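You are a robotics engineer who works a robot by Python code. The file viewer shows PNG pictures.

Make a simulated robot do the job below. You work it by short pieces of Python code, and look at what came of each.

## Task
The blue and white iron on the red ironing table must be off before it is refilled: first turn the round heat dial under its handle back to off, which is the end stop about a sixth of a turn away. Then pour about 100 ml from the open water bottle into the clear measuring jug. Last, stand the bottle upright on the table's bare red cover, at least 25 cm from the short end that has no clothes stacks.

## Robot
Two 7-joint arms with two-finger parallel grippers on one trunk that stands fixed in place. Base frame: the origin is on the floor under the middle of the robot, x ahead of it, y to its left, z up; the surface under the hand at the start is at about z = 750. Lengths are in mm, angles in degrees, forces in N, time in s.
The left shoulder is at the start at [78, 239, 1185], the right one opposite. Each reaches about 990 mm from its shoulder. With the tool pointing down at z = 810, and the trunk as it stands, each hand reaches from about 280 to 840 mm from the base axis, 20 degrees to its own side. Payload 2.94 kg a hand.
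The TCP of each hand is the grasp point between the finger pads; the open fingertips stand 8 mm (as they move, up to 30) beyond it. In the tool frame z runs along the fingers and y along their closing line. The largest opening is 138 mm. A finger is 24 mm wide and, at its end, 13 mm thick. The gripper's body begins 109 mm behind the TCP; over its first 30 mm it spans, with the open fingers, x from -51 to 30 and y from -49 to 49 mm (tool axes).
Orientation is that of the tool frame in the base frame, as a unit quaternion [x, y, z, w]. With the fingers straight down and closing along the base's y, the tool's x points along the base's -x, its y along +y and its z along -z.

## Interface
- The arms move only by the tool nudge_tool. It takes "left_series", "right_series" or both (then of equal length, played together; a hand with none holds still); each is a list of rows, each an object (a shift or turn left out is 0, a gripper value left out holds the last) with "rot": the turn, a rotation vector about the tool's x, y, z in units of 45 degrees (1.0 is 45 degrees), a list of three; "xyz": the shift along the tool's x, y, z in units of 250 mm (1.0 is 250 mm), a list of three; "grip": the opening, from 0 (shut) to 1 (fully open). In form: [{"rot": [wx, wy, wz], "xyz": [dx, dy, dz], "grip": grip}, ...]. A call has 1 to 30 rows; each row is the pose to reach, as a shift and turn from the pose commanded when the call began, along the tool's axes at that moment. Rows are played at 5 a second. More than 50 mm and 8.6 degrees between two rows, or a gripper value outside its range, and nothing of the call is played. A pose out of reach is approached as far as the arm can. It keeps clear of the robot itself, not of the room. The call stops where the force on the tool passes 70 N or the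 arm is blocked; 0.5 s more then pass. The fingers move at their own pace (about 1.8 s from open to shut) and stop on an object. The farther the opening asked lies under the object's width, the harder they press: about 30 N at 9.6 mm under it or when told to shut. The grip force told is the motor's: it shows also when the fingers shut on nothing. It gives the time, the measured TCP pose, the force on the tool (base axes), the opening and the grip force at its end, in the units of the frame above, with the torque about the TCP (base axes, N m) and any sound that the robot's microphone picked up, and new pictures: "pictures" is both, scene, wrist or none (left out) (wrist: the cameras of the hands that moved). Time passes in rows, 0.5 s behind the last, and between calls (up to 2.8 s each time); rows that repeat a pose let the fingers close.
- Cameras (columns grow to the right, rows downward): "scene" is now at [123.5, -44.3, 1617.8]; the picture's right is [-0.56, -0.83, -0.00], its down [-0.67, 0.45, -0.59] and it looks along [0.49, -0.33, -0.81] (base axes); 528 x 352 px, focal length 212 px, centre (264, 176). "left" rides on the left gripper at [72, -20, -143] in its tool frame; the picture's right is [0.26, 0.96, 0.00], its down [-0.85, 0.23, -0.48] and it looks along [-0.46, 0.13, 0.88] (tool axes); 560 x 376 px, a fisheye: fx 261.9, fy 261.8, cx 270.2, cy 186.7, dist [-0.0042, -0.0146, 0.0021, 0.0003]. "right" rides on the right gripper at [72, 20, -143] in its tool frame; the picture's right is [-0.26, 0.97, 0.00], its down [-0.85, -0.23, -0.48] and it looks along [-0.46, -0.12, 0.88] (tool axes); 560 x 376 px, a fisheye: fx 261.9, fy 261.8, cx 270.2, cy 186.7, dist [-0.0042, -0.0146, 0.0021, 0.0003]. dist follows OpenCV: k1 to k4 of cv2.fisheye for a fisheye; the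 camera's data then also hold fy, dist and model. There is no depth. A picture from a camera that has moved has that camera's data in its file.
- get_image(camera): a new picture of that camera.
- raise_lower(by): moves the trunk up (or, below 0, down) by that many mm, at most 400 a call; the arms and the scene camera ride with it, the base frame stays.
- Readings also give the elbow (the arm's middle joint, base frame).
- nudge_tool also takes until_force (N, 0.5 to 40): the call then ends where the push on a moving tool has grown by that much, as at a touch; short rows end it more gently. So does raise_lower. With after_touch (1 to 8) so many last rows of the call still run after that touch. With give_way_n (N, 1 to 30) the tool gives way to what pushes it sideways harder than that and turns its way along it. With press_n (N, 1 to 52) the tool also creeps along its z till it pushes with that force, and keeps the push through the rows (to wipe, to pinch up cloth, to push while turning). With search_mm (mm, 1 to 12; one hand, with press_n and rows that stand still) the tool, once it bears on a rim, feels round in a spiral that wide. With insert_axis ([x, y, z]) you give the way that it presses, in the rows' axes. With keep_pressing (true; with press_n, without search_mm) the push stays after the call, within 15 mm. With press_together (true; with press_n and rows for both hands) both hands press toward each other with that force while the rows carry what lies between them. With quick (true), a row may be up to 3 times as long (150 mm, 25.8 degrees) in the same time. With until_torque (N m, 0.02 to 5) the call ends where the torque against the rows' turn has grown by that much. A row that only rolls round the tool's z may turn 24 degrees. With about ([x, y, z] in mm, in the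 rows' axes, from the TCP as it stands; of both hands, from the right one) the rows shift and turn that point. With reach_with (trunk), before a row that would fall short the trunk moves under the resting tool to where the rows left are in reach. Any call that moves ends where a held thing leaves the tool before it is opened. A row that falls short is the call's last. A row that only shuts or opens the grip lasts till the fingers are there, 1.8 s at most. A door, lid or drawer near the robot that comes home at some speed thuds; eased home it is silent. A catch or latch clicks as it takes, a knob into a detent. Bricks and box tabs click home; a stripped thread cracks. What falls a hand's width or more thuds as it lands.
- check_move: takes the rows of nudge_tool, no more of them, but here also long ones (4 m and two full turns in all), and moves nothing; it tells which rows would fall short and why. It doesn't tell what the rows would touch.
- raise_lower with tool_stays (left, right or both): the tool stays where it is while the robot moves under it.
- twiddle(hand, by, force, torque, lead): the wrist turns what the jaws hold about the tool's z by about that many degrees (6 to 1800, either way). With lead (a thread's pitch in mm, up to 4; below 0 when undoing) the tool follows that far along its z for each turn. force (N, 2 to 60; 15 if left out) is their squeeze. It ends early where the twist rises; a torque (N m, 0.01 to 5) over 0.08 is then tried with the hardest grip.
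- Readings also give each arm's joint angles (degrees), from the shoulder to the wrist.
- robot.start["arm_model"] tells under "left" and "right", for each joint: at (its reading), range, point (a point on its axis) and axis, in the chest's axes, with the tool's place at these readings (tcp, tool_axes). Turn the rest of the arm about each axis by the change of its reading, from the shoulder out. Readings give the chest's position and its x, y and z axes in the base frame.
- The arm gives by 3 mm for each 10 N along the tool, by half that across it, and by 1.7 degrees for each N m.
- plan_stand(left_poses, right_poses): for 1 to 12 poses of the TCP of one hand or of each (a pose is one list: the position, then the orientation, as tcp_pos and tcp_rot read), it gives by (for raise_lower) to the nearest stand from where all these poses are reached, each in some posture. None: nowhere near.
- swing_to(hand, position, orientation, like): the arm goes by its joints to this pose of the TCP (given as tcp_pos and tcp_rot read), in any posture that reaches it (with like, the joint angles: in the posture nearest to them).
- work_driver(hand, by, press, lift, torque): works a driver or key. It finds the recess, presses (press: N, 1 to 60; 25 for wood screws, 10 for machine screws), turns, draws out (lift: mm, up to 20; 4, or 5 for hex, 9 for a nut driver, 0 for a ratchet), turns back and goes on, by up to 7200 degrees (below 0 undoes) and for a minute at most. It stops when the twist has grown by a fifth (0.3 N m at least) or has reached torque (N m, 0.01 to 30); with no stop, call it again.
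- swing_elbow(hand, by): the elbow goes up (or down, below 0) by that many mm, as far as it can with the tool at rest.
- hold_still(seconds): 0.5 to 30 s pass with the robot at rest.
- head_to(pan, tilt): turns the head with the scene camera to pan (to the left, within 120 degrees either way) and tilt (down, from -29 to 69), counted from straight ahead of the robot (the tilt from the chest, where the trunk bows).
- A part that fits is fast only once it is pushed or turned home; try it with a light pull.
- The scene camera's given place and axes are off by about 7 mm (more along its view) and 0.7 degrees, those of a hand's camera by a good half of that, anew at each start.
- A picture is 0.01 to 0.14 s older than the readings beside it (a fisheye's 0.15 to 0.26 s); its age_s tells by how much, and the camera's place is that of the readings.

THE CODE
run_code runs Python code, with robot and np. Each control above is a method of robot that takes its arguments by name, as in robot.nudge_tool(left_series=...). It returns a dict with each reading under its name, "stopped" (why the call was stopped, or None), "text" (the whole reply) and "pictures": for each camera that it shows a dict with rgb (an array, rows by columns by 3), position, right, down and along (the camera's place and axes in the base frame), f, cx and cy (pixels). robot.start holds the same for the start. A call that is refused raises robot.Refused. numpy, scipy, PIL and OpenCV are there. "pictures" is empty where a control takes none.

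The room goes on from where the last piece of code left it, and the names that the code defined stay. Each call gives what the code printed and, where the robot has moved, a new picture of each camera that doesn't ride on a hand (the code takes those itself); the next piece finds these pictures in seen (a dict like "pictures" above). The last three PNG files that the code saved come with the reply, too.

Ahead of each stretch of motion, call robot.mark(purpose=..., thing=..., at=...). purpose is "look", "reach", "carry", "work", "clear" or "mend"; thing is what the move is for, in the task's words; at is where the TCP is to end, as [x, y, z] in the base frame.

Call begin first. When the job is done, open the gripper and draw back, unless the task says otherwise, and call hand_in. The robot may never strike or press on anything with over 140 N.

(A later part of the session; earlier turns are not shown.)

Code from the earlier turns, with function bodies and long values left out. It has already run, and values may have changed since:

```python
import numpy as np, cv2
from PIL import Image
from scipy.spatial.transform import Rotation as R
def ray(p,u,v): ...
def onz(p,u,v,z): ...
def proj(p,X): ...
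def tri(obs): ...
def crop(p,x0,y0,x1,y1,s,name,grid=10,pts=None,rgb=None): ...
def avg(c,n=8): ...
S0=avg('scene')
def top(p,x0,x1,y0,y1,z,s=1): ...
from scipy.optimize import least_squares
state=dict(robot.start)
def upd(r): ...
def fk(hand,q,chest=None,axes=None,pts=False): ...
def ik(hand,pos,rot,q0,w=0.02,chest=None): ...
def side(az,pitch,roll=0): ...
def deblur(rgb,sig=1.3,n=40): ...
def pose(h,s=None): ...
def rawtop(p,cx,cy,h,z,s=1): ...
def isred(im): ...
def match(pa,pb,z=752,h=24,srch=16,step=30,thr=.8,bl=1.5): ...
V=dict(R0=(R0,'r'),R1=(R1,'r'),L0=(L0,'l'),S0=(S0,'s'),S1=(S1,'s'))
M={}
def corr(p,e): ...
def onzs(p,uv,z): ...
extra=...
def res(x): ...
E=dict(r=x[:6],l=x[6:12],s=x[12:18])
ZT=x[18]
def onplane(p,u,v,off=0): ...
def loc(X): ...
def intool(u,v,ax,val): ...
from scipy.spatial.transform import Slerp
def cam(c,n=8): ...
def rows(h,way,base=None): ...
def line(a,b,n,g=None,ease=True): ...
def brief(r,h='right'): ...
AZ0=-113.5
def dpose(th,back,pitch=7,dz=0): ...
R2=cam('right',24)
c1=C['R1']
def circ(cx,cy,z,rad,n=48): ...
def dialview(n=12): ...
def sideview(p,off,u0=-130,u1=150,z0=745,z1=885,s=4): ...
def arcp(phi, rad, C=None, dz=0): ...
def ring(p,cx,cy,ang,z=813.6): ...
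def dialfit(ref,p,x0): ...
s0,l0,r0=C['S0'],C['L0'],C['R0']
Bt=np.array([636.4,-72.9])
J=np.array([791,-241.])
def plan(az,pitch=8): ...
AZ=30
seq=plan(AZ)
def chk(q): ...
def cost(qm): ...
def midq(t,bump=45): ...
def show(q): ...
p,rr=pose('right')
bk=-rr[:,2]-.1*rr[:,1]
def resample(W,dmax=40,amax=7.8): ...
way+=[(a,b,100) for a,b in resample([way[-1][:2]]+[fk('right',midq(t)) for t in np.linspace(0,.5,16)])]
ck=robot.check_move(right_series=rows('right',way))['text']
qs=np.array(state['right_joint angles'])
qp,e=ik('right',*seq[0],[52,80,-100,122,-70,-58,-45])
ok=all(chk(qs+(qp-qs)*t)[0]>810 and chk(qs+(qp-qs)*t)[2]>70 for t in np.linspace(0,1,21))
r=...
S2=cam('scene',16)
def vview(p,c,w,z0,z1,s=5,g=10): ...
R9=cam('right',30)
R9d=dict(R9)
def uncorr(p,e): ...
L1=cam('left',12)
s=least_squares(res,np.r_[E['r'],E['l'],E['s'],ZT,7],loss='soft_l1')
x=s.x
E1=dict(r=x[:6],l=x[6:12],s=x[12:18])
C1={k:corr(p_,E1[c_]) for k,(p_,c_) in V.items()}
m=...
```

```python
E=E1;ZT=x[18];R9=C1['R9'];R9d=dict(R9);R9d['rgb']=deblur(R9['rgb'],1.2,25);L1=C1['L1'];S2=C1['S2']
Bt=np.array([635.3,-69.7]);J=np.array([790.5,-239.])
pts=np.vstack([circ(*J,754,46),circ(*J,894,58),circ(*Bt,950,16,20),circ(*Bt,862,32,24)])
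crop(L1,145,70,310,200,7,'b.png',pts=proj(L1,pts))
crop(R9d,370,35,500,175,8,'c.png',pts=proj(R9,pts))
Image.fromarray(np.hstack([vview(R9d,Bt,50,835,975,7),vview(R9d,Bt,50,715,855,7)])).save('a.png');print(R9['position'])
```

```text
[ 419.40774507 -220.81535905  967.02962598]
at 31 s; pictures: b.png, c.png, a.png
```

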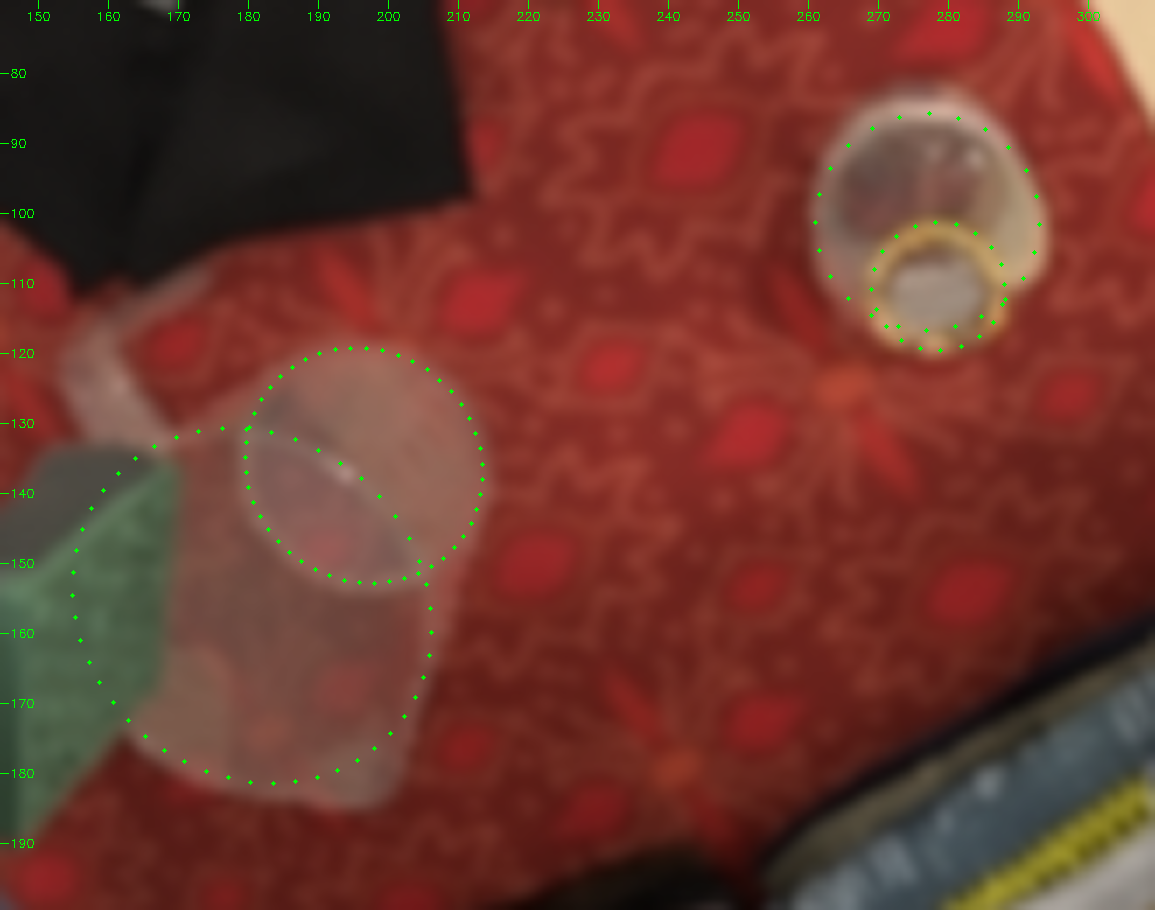

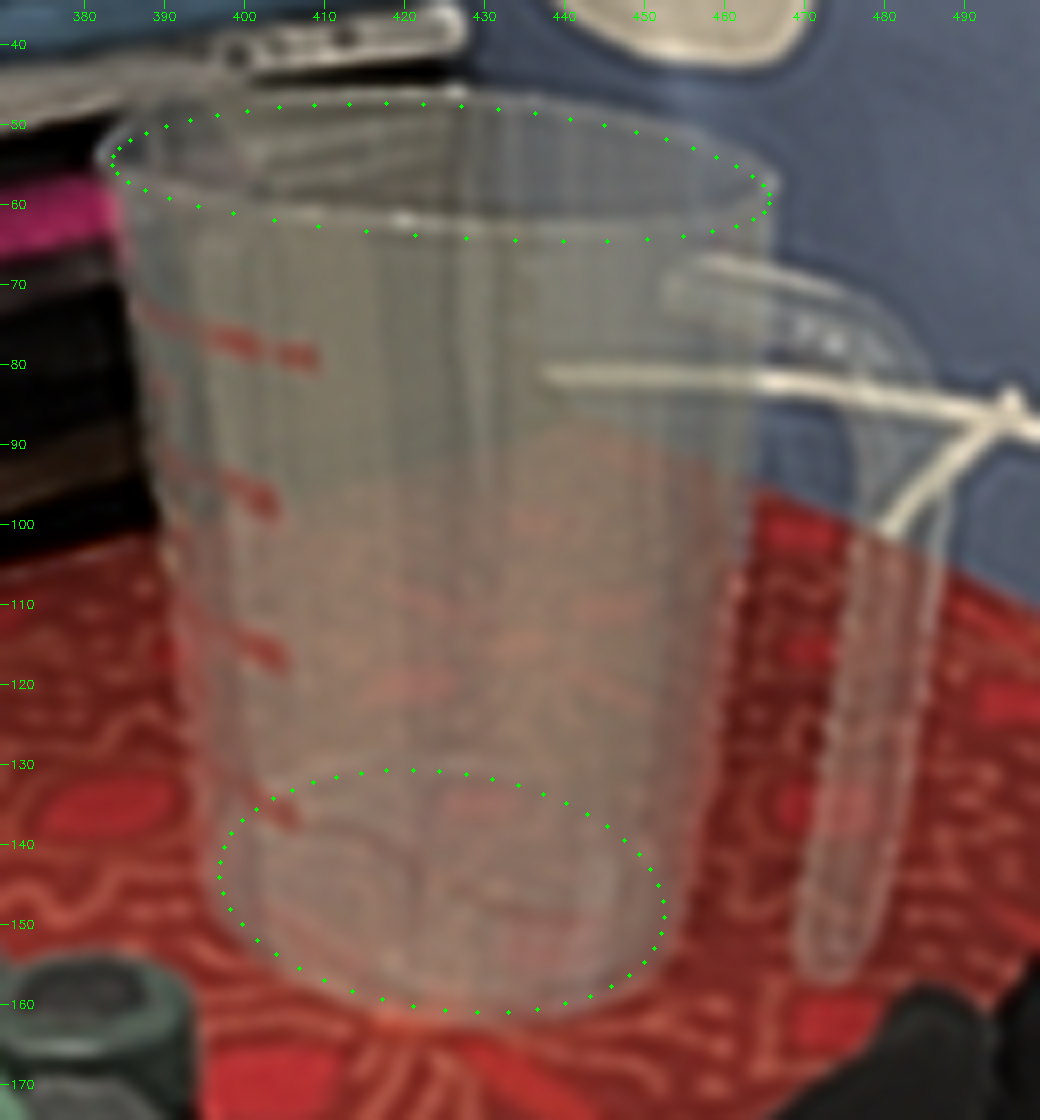

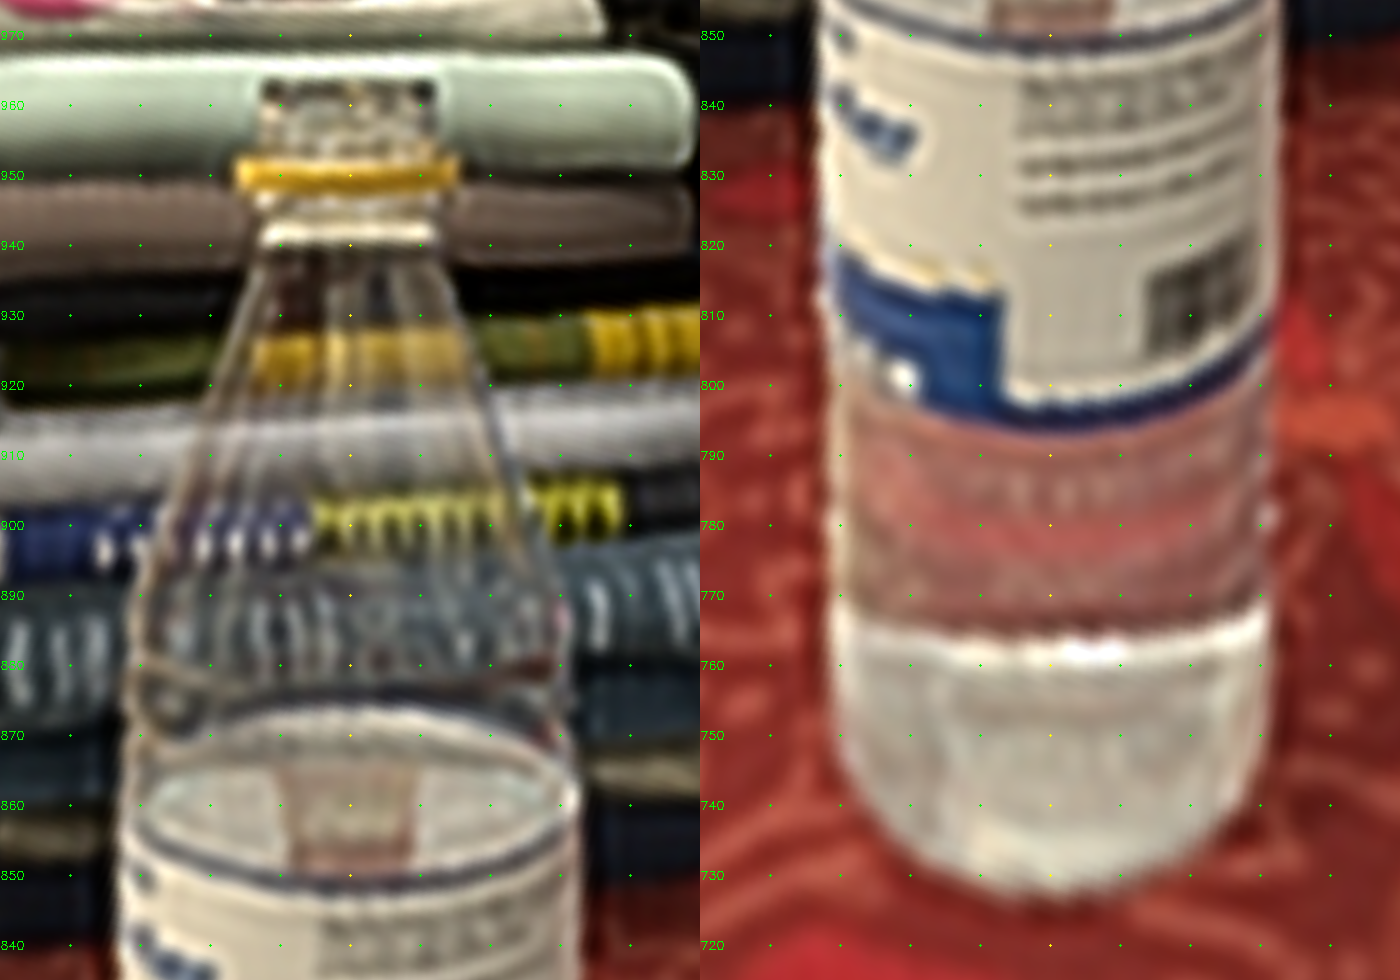

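```python
Rg=side(AZ,8);G=np.r_[Bt,837.]-10*Rg[:,2]
way=line(pose('right'),(G,Rg),8,g=90)+[(G,Rg,58),(G,Rg,58)]
robot.mark(purpose='reach',thing='water bottle',at=G.round().tolist())
r=upd(robot.nudge_tool(right_series=rows('right',way)));brief(r);print(G)
pG=pose('right');R10=cam('right',20);R10d=dict(R10);R10d['rgb']=deblur(R10['rgb'],1.2,20)
crop(R10,0,0,560,376,3,'a.png',grid=50);Image.fromarray(vview(R10d,Bt,55,820,945,8)).save('b.png');print(R10['position'])
L2=cam('left',8);crop(L2,235,60,320,140,9,'c.png',pts=proj(L2,pts))
```

```text
{'stopped': None, 'clock': 34.2, 'right_tcp_pos': [627.6, -73.7, 839.1], 'right_ft_force': [1.9, 0.2, 1.7], 'right_ft_torque': [0.01, -0.08, -0.06], 'right_width': 60.2, 'right_grip_force': 6.2, 'right_joint angles': [55.9, 56.0, -94.1, 106.0, -56.5, -48.5, -50.8]}
  > right joints allow a turn about the tool's z of: [360.0, -150.0]
[626.72402696 -74.65134034 838.39173101]
[ 527.21401023 -153.55960995  933.7695114 ]
at 34 s; pictures: scene, a.png, b.png, c.png
```

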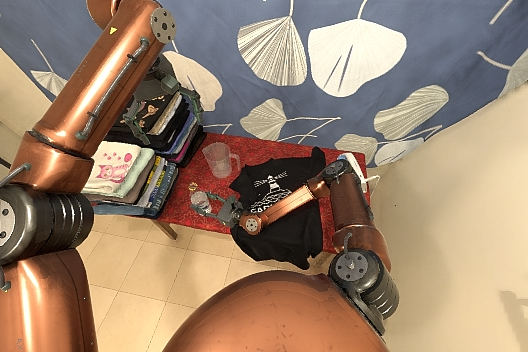

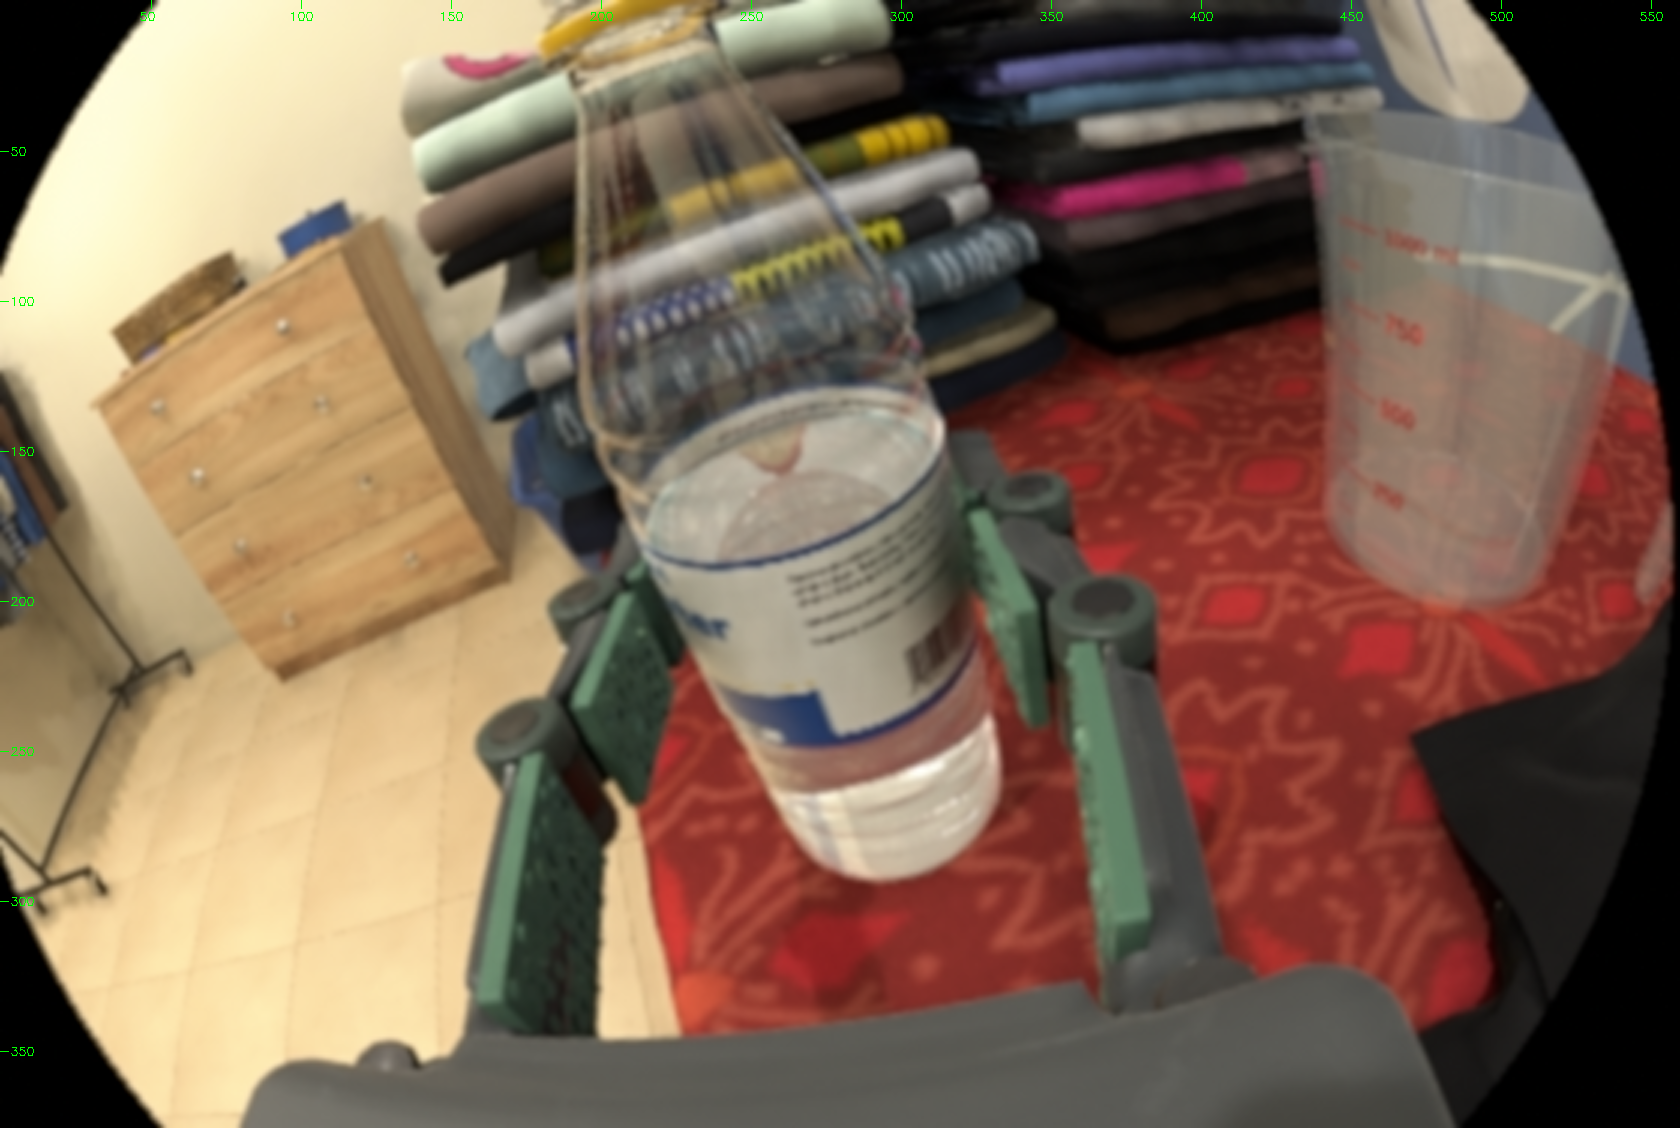

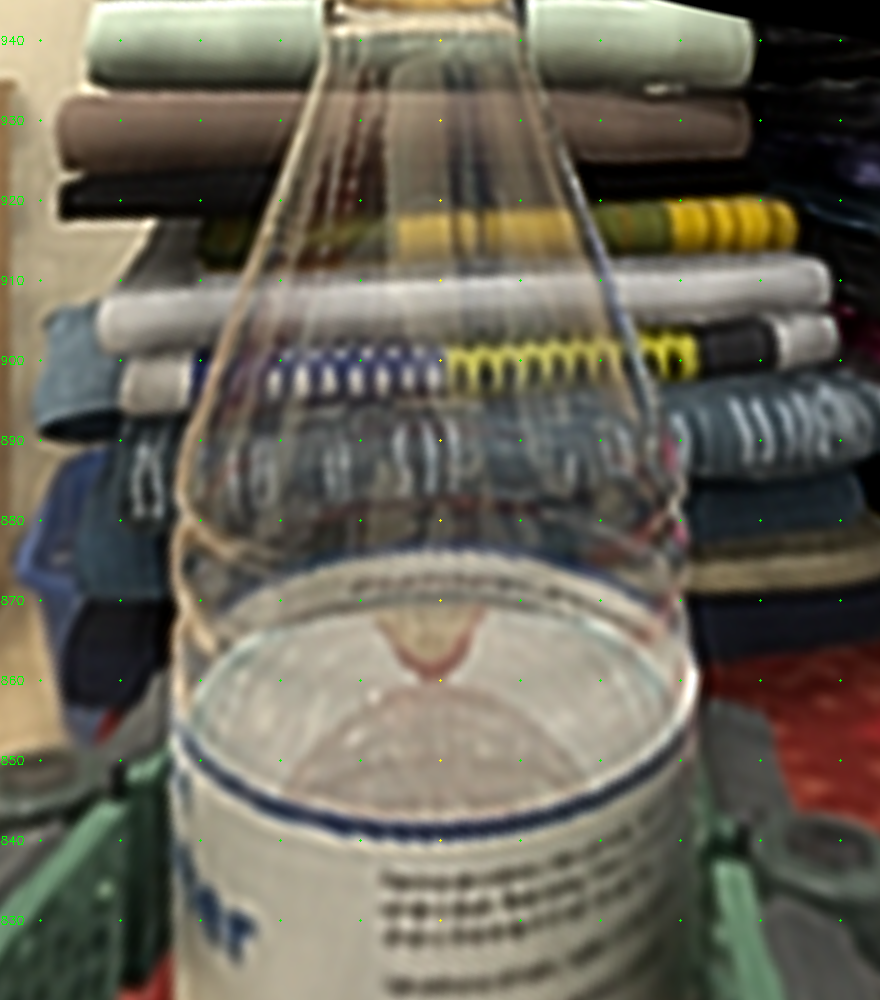

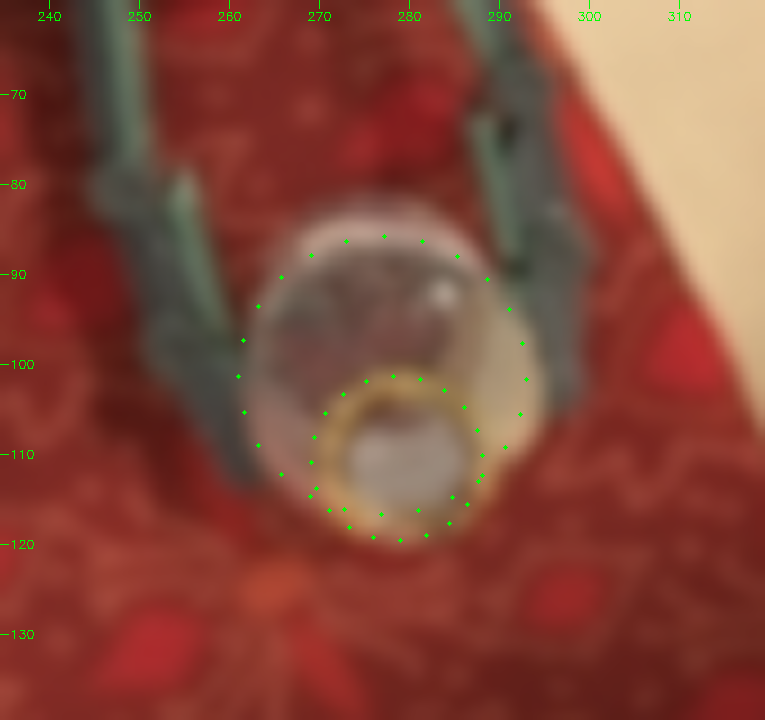

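```python
prof=np.array([[754,27],[760,30.7],[770,31],[875,31],[885,30.3],[890,28.8],[900,25.3],[910,21.6],[920,18.2],[930,14.8],[940,11.5],[963,11]])
hs=np.arange(754.25,963,.5);rs=np.interp(hs,*prof.T)
def vol(t,head=0,com=False):
    t=np.radians(t);lev=963*np.cos(t)-11*np.sin(t)+head
    d=np.clip((lev-hs*np.cos(t))/np.sin(t)/rs,-1,1)
    A=rs**2*(np.pi/2+np.arcsin(d)+d*np.sqrt(1-d*d));return A.sum()*.5/1000
def volup(z): return (np.pi*rs[hs<z]**2).sum()*.5/1000
print(volup(854.5))
for t in range(64,92,2):print(t,[round(vol(t,h)) for h in(0,1,2,3,5)])
```

```text
300.72120418687854
64 [466, 469, 471, 473, 476]
66 [461, 464, 467, 469, 474]
68 [455, 458, 461, 464, 470]
70 [446, 450, 454, 458, 464]
72 [435, 440, 444, 449, 457]
74 [421, 427, 432, 437, 447]
76 [402, 409, 415, 422, 433]
78 [377, 385, 393, 400, 414]
80 [342, 351, 361, 370, 388]
82 [301, 311, 321, 331, 351]
84 [257, 268, 278, 289, 310]
86 [213, 223, 234, 244, 266]
88 [168, 179, 189, 199, 221]
90 [125, 135, 145, 155, 176]
at 34 s; pictures: none, as the robot has not moved
```

```python
ax=np.array([np.cos(np.radians(AZ)),np.sin(np.radians(AZ)),0]);dd=np.array([ax[1],-ax[0],0])
B0=np.array([635.0,-68.7]);mouth0=np.r_[B0+[-.3,.5],963.];Gp,Gr=pG
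def ppose(t):
    Q=R.from_rotvec(ax*np.radians(t)).as_matrix()
    m=np.r_[J,np.interp(t,[60,68,82,90],[955,944,931,926])]-20*dd
    return m+Q@(Gp-mouth0),Q@Gr
bs=np.vstack([circ(*B0,z,np.interp(z,*prof.T)+1.5,16) for z in np.arange(752,964,7.)]);bsT=(bs-Gp)@Gr
hpT=np.array([[x,y,z] for x in(-12,12) for y in(-54,54) for z in(25,-10,-50)]+[[x,y,z] for x in(-51,30) for y in(-49,49) for z in(-109,-180)]+[[x,y,z] for x in(50,100) for y in(-5,45) for z in(-125,-175)])
def clear(p_,r_):
    out=[]
    for S_ in(bsT,hpT):
        X=p_+S_@r_.T;rad=np.hypot(*(X[:,:2]-J).T)
        dj=np.hypot(np.maximum(rad-60,0),np.maximum(X[:,2]-895,0)).min()
        dh=np.hypot(np.maximum(np.hypot(*(X[:,:2]-[725,-303]).T)-18,0),np.maximum(X[:,2]-890,0)).min()
        out+=[round(min(dj,dh)),round(X[:,2].min()-ZT)]
    return out
def carry(s,T1=68):
    sm=lambda u:(lambda v:v*v*(3-2*v))(np.clip(u,0,1))
    P1,_=ppose(T1);k=sm((s-.1)/.9);Q=R.from_rotvec(ax*np.radians(T1*k)).as_matrix()
    p_=Gp+(P1-Gp)*np.array([sm((s-.08)/.8),sm((s-.08)/.8),sm(s/.45)])
    return p_,Q@Gr
way=[(Gp,Gr,54)]+[(*carry(s),54) for s in np.linspace(0,1,21)[1:]]
print([clear(*w[:2]) for w in way[::2]],[clear(*ppose(t)) for t in(75,82,86,90)])
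ck=robot.check_move(right_series=rows('right',way+[ppose(t) for t in(75,82,90)]))['text'];print(ck);assert 'every row' in ck
assert min(min(clear(*w[:2])[0],clear(*w[:2])[2]) for w in way)>=9
robot.mark(purpose='carry',thing='water bottle',at=way[-1][0].round().tolist())
r=upd(robot.nudge_tool(right_series=rows('right',way)));brief(r);print(way[-1][0])
r=upd(robot.hold_still(seconds=2));print(r['text'])
def tilt():
    a=pose('right')[1]@Gr.T@[0,0,1];return np.degrees(np.arccos(a[2]))
def pourview(n=12):
    c=cam('right',n);l=cam('left',6);s_=cam('scene',6)
    im=crop(c,0,0,560,376,2.5,'a.png',grid=0);Image.fromarray(np.rot90(im,-1)).save('a.png')
    Image.fromarray(vview(c,J,75,690,960,4)).save('b.png')
    Image.fromarray(np.hstack([crop(l,145,80,295,200,5,'c.png',grid=0),crop(s_,175,125,255,200,8,'c.png',grid=0)])).save('c.png')
    print('tilt',tilt());return c,l,s_
W0=pourview()
```

```text
[[138, 0, 114, 51], [138, 7, 113, 58], [131, 23, 107, 73], [116, 39, 95, 87], [98, 51, 79, 93], [74, 55, 65, 90], [51, 60, 53, 86], [31, 68, 44, 84], [15, 76, 40, 84], [8, 83, 31, 85], [6, 86, 28, 86]] [[8, 102, 31, 96], [9, 119, 36, 105], [11, 130, 39, 112], [11, 141, 41, 119]]
every row is in reach
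Traceback (most recent call last):
  File "code36", line 26, in <module>
    assert min(min(clear(*w[:2])[0],clear(*w[:2])[2]) for w in way)>=9
           ^^^^^^^^^^^^^^^^^^^^^^^^^^^^^^^^^^^^^^^^^^^^^^^^^^^^^^^^^^^
AssertionError
at 34 s; pictures: scene
```

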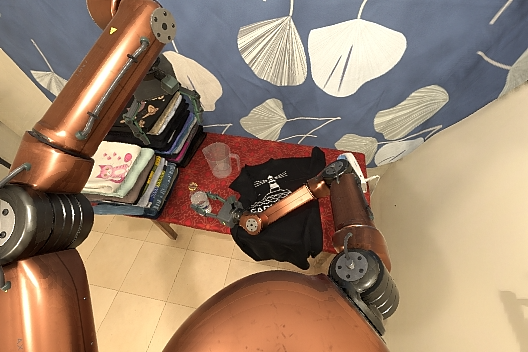

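```python
def ppose(t):
    Q=R.from_rotvec(ax*np.radians(t)).as_matrix()
    m=np.r_[J,np.interp(t,[60,68,82,90],[963,950,935,928])]-20*dd
    return m+Q@(Gp-mouth0),Q@Gr
way=[(Gp,Gr,54)]+[(*carry(s),54) for s in np.linspace(0,1,21)[1:]]
print([clear(*w[:2]) for w in way[-4:]],[clear(*ppose(t)) for t in(75,82,86,90)])
assert min(min(clear(*w[:2])[0],clear(*w[:2])[2]) for w in way)>=9
robot.mark(purpose='carry',thing='water bottle',at=way[-1][0].round().tolist())
r=upd(robot.nudge_tool(right_series=rows('right',way)));brief(r);print(way[-1][0])
r=upd(robot.hold_still(seconds=2));print(r['text'])
def tilt():
    a=pose('right')[1]@Gr.T@[0,0,1];return np.degrees(np.arccos(a[2]))
def pourview(n=12):
    c=cam('right',n);l=cam('left',6);s_=cam('scene',6)
    im=crop(c,0,0,560,376,2.5,'a.png',grid=0);Image.fromarray(np.rot90(im,-1)).save('a.png')
    Image.fromarray(vview(c,J,75,690,960,4)).save('b.png')
    Image.fromarray(np.hstack([crop(l,145,80,295,200,5,'c.png',grid=0),crop(s_,175,125,255,200,8,'c.png',grid=0)])).save('c.png')
    print('tilt',tilt());return c,l,s_
W0=pourview()
```

```text
[[15, 86, 38, 91], [12, 89, 34, 91], [11, 91, 31, 92], [11, 92, 31, 92]] [[12, 107, 32, 101], [13, 123, 36, 109], [14, 133, 39, 115], [13, 143, 41, 121]]
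{'stopped': None, 'clock': 39.8, 'right_tcp_pos': [714.1, -126.7, 902.2], 'right_ft_force': [-0.3, -0.1, -3.4], 'right_ft_torque': [-0.11, -0.01, 0.01], 'right_width': 59.5, 'right_grip_force': 14.3, 'right_joint angles': [50.0, 60.9, -67.7, 91.9, -92.5, -19.4, 52.6]}
  > right joints allow a turn about the tool's z of: [120.0, -280.0]
[ 715.58161542 -127.03511222  902.46143951]
clock: 41.8
left_tcp_pos: [623.3, -89.6, 1235.2]
left_tcp_rot: [0.0, 1.0, 0.001, -0.001]
left_ft_force: [0.6, 1.0, -0.1]
left_mean force: [-0.19, -0.06, -0.08]
left_ft_torque: [0.02, 0.0, 0.02]
left_width: 137.6
left_grip_force: 0.0
left_joint angles: [120.6, 17.7, -57.6, 52.0, 101.4, -114.9, 66.3]
left_elbow: [407.5, 159.4, 1340.3]
right_tcp_pos: [713.8, -126.6, 902.0]
right_tcp_rot: [0.701, -0.194, 0.416, -0.546]
right_ft_force: [0.1, 0.9, -1.9]
right_mean force: [-0.08, 0.05, -3.23]
right_ft_torque: [-0.1, 0.01, -0.01]
right_width: 59.5
right_grip_force: 14.9
right_joint angles: [49.9, 60.9, -67.7, 91.9, -92.5, -19.4, 52.5]
right_elbow: [289.0, -523.6, 1037.5]
trunk travel left (down, up): [-328.0, 406.0]
chest position: [36.1, -0.9, 1158.1]
chest axes: [[0.995, 0.0, -0.1004], [0.0, 1.0, 0.0004], [0.1004, -0.0004, 0.995]]
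head pan, tilt: [-34.0, 54.0]
tilt 67.89920009947171
at 42 s; pictures: scene, a.png, b.png, c.png
```

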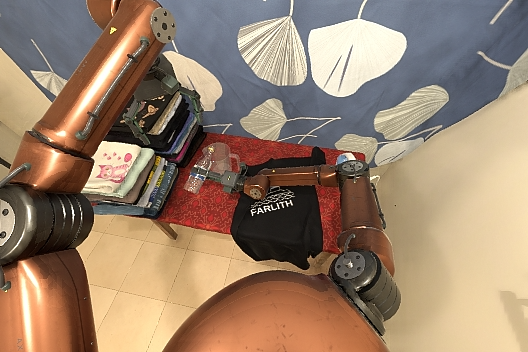

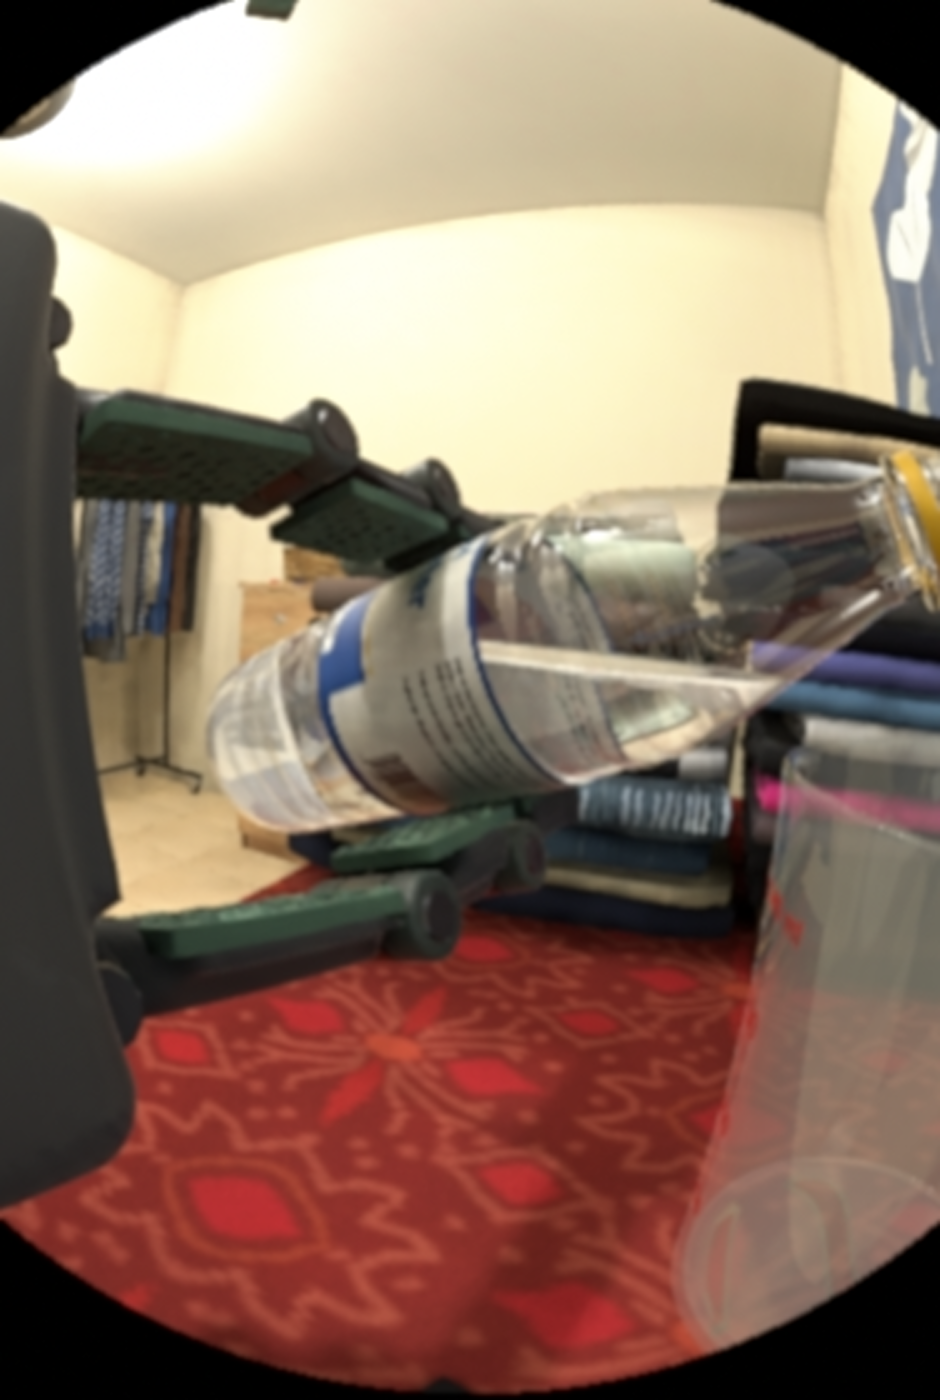

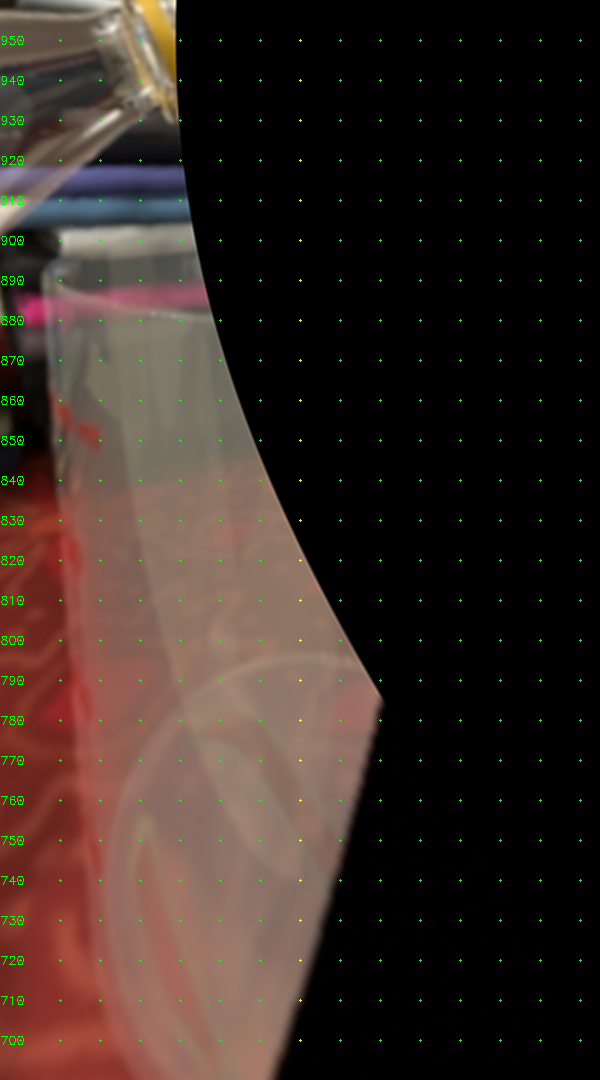

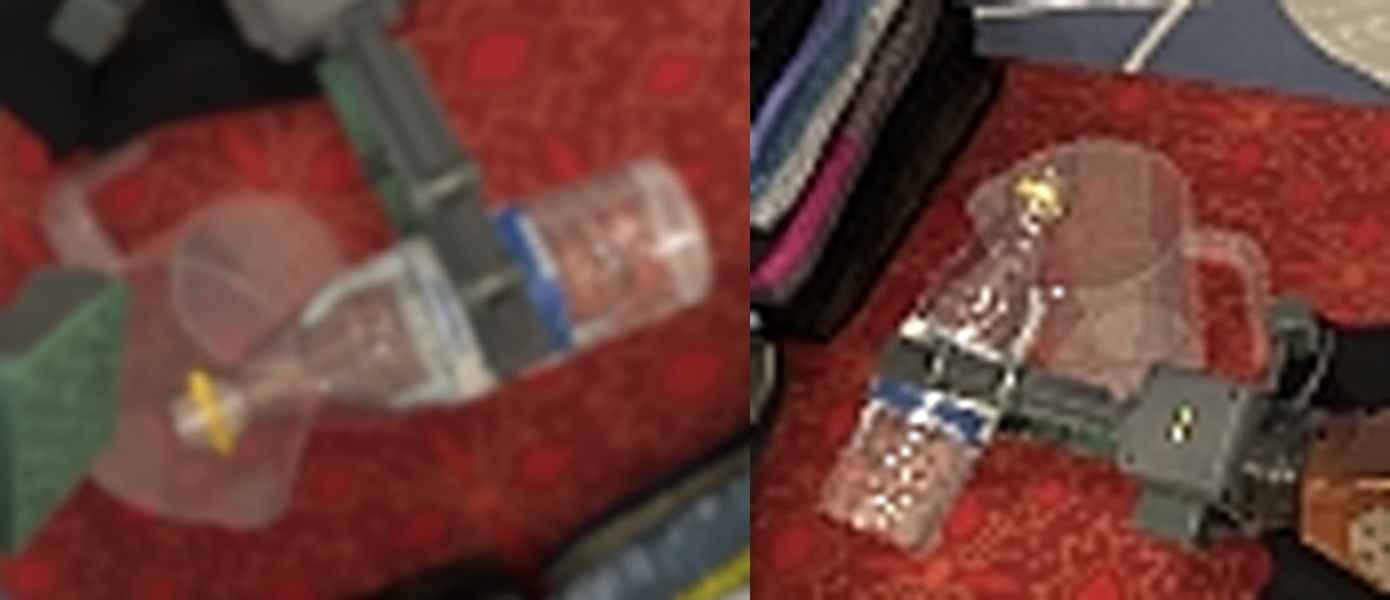

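```python
from scipy.optimize import brentq
def bframe():
    p_,r_=pose('right');Q=r_@Gr.T;m=p_+Q@(mouth0-Gp);a=Q@(mouth0-np.r_[B0,837]);a/=np.linalg.norm(a)
    up=np.array([0,0,1])-a[2]*a;up/=np.linalg.norm(up);return m,a,up,np.cross(a,up)
def wline(Vv):
    m,a,up,sd=bframe();t=np.arccos(a[2]);h=brentq(lambda h:vol(np.degrees(t),h)-Vv,-200,50)
    lev=963*np.cos(t)-11*np.sin(t)+h;o=[]
    for z in np.arange(865,963,2.):
        r_=np.interp(z,*prof.T);d=(lev-z*np.cos(t))/np.sin(t)
        if abs(d)<r_:o+=[m+(z-963)*a+d*up+s_*np.sqrt(r_*r_-d*d)*sd for s_ in(1,-1)]
    return np.array(o)
def overlay(c,Vs,name='a.png'):
    x0,y0,s_=170,0,7;im=crop(c,x0,y0,330,195,s_,name,grid=0)
    m,a,up,sd=bframe()
    sets=[(wline(v),col) for v,col in zip(Vs,[(0,255,0),(255,0,0),(0,255,255)])]
    sets.append((np.array([m+(z-963)*a+r_*(np.cos(f)*up+np.sin(f)*sd) for z,r_ in((862.5,32.3),(950,15.5)) for f in np.arange(0,6.28,.15)]),(255,0,255)))
    for X,col in sets:
        for u,v in proj(c,X):cv2.circle(im,(int((u-x0+.5)*s_),int((v-y0+.5)*s_)),2,col,-1)
    Image.fromarray(np.rot90(im,-1)).save(name)
overlay(W0[0],[300,320,280]);print(bframe()[:2],W0[0]['position'])
print(tri([(W0[1],187,162),(W0[2],210.5,149)]))
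a=crop(R10,170,0,350,300,3.5,'b.png',grid=20);b=crop(W0[0],170,0,350,300,3.5,'b.png',grid=20);Image.fromarray(np.hstack([a,b])).save('b.png')
```

```text
(array([ 779.09573986, -220.89665017,  949.71245249]), array([ 0.46580715, -0.79889166,  0.38052044])) [ 650.24127046 -272.19756443  920.51947608]
(array([ 770.21715048, -209.14247007,  948.90556727]), [0.0, 0.0])
at 42 s; pictures: a.png, b.png
```

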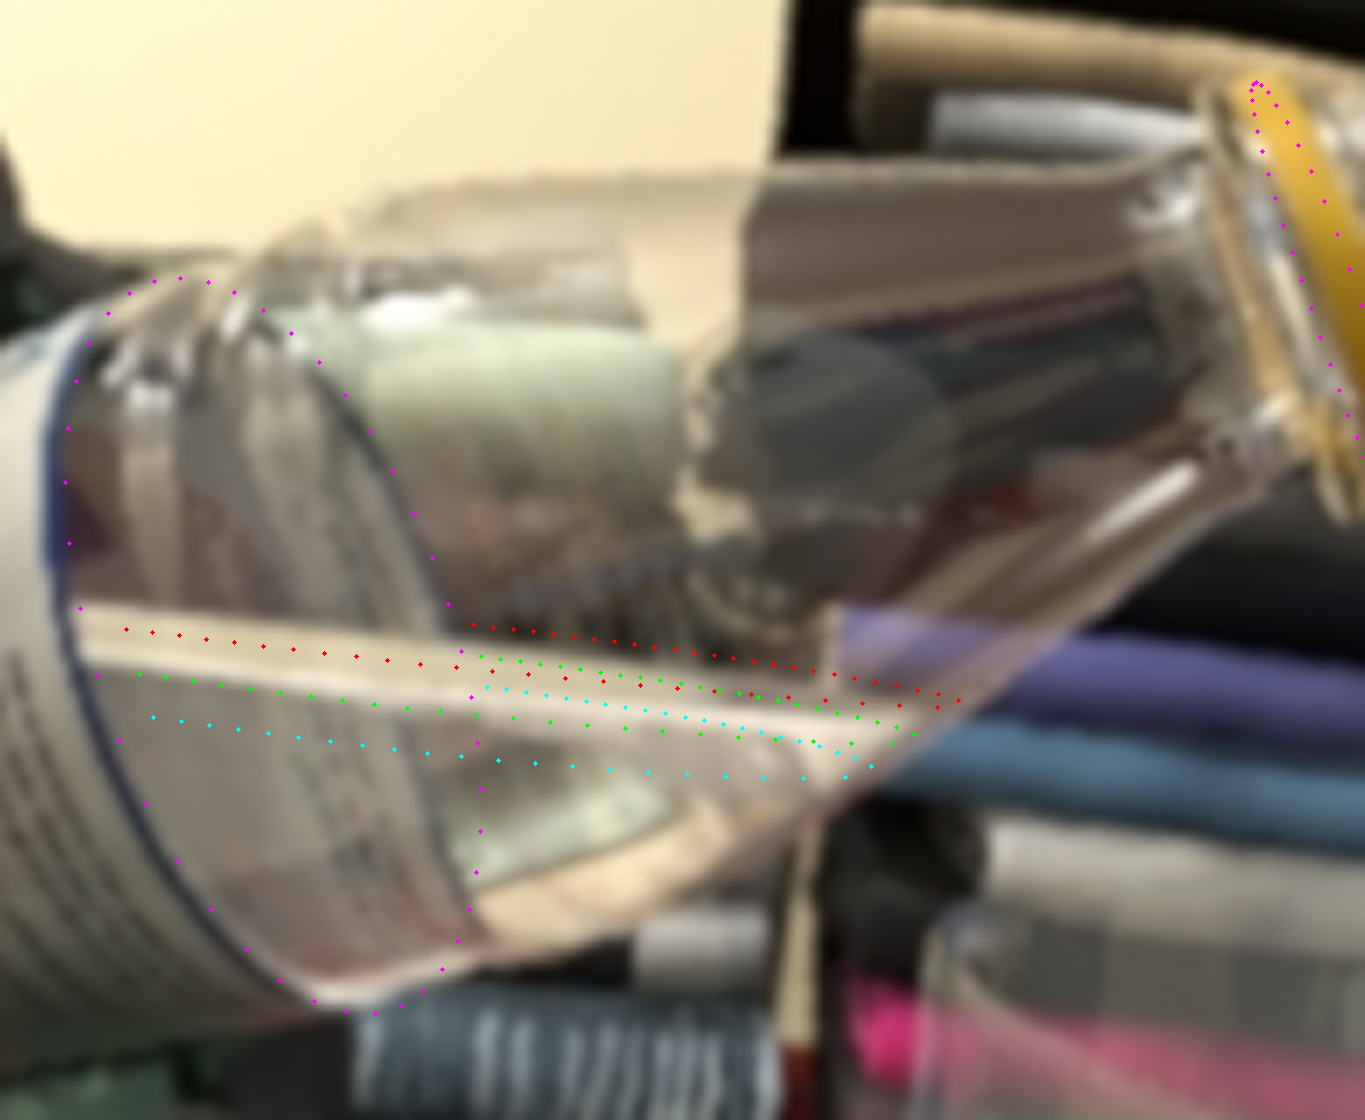

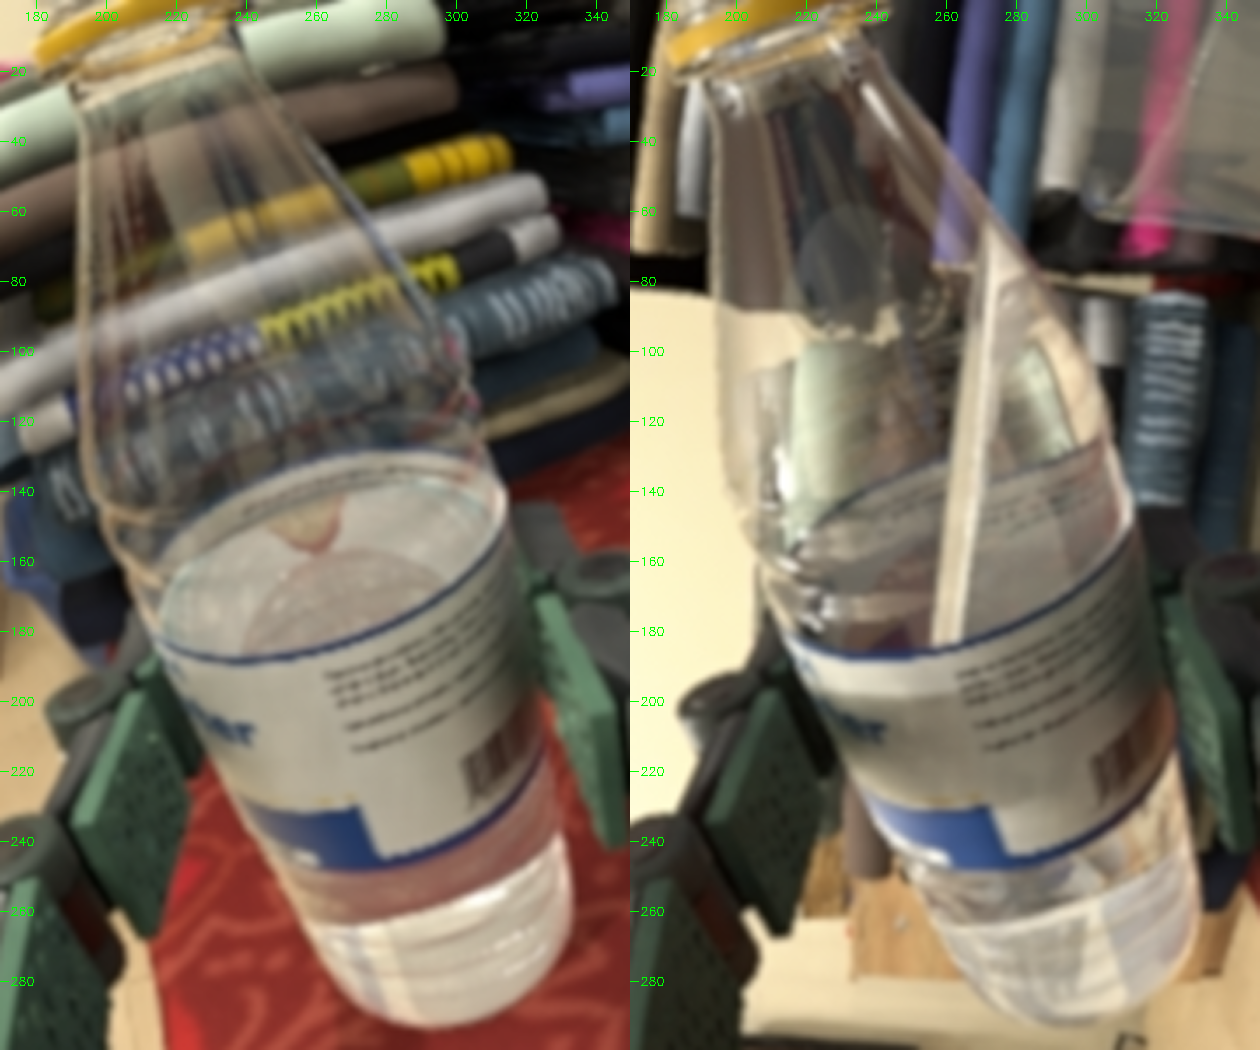

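```python
ts=[69.5,72,74.5,77,79,80.5,81.7,82.6,83.3,83.9,84.3,84.5]
way=[ppose(t) for t in ts]
robot.mark(purpose='work',thing='pour water from the bottle into the measuring jug',at=way[-1][0].round().tolist())
r=upd(robot.nudge_tool(right_series=rows('right',way,base=ppose(68)),pictures='wrist'));brief(r)
Wa=corr(r['pictures']['right'],E['r'])
r=upd(robot.hold_still(seconds=2));print(r['right_mean force'],r['left_mean force'])
W1=pourview(4)
overlay(W1[0],[250,300,200],'b.png')
Image.fromarray(np.hstack([np.rot90(crop(q,150,0,560,250,2.7,'a.png',grid=0),-1) for q in(Wa,W1[0])])).save('a.png')
```

```text
{'stopped': None, 'clock': 44.3, 'right_tcp_pos': [709.7, -119.8, 920.9], 'right_ft_force': [0.2, -0.3, -3.6], 'right_ft_torque': [0.0, 0.04, 0.0], 'right_width': 59.5, 'right_grip_force': 14.9, 'right_joint angles': [50.0, 60.9, -67.0, 93.3, -92.2, -20.8, 68.1]}
  > right joints allow a turn about the tool's z of: [100.0, -300.0]
[0.08, 0.18, -2.96] [0.07, 0.03, 0.03]
tilt 84.28040640970815
at 50 s; pictures: scene, c.png, b.png, a.png
```

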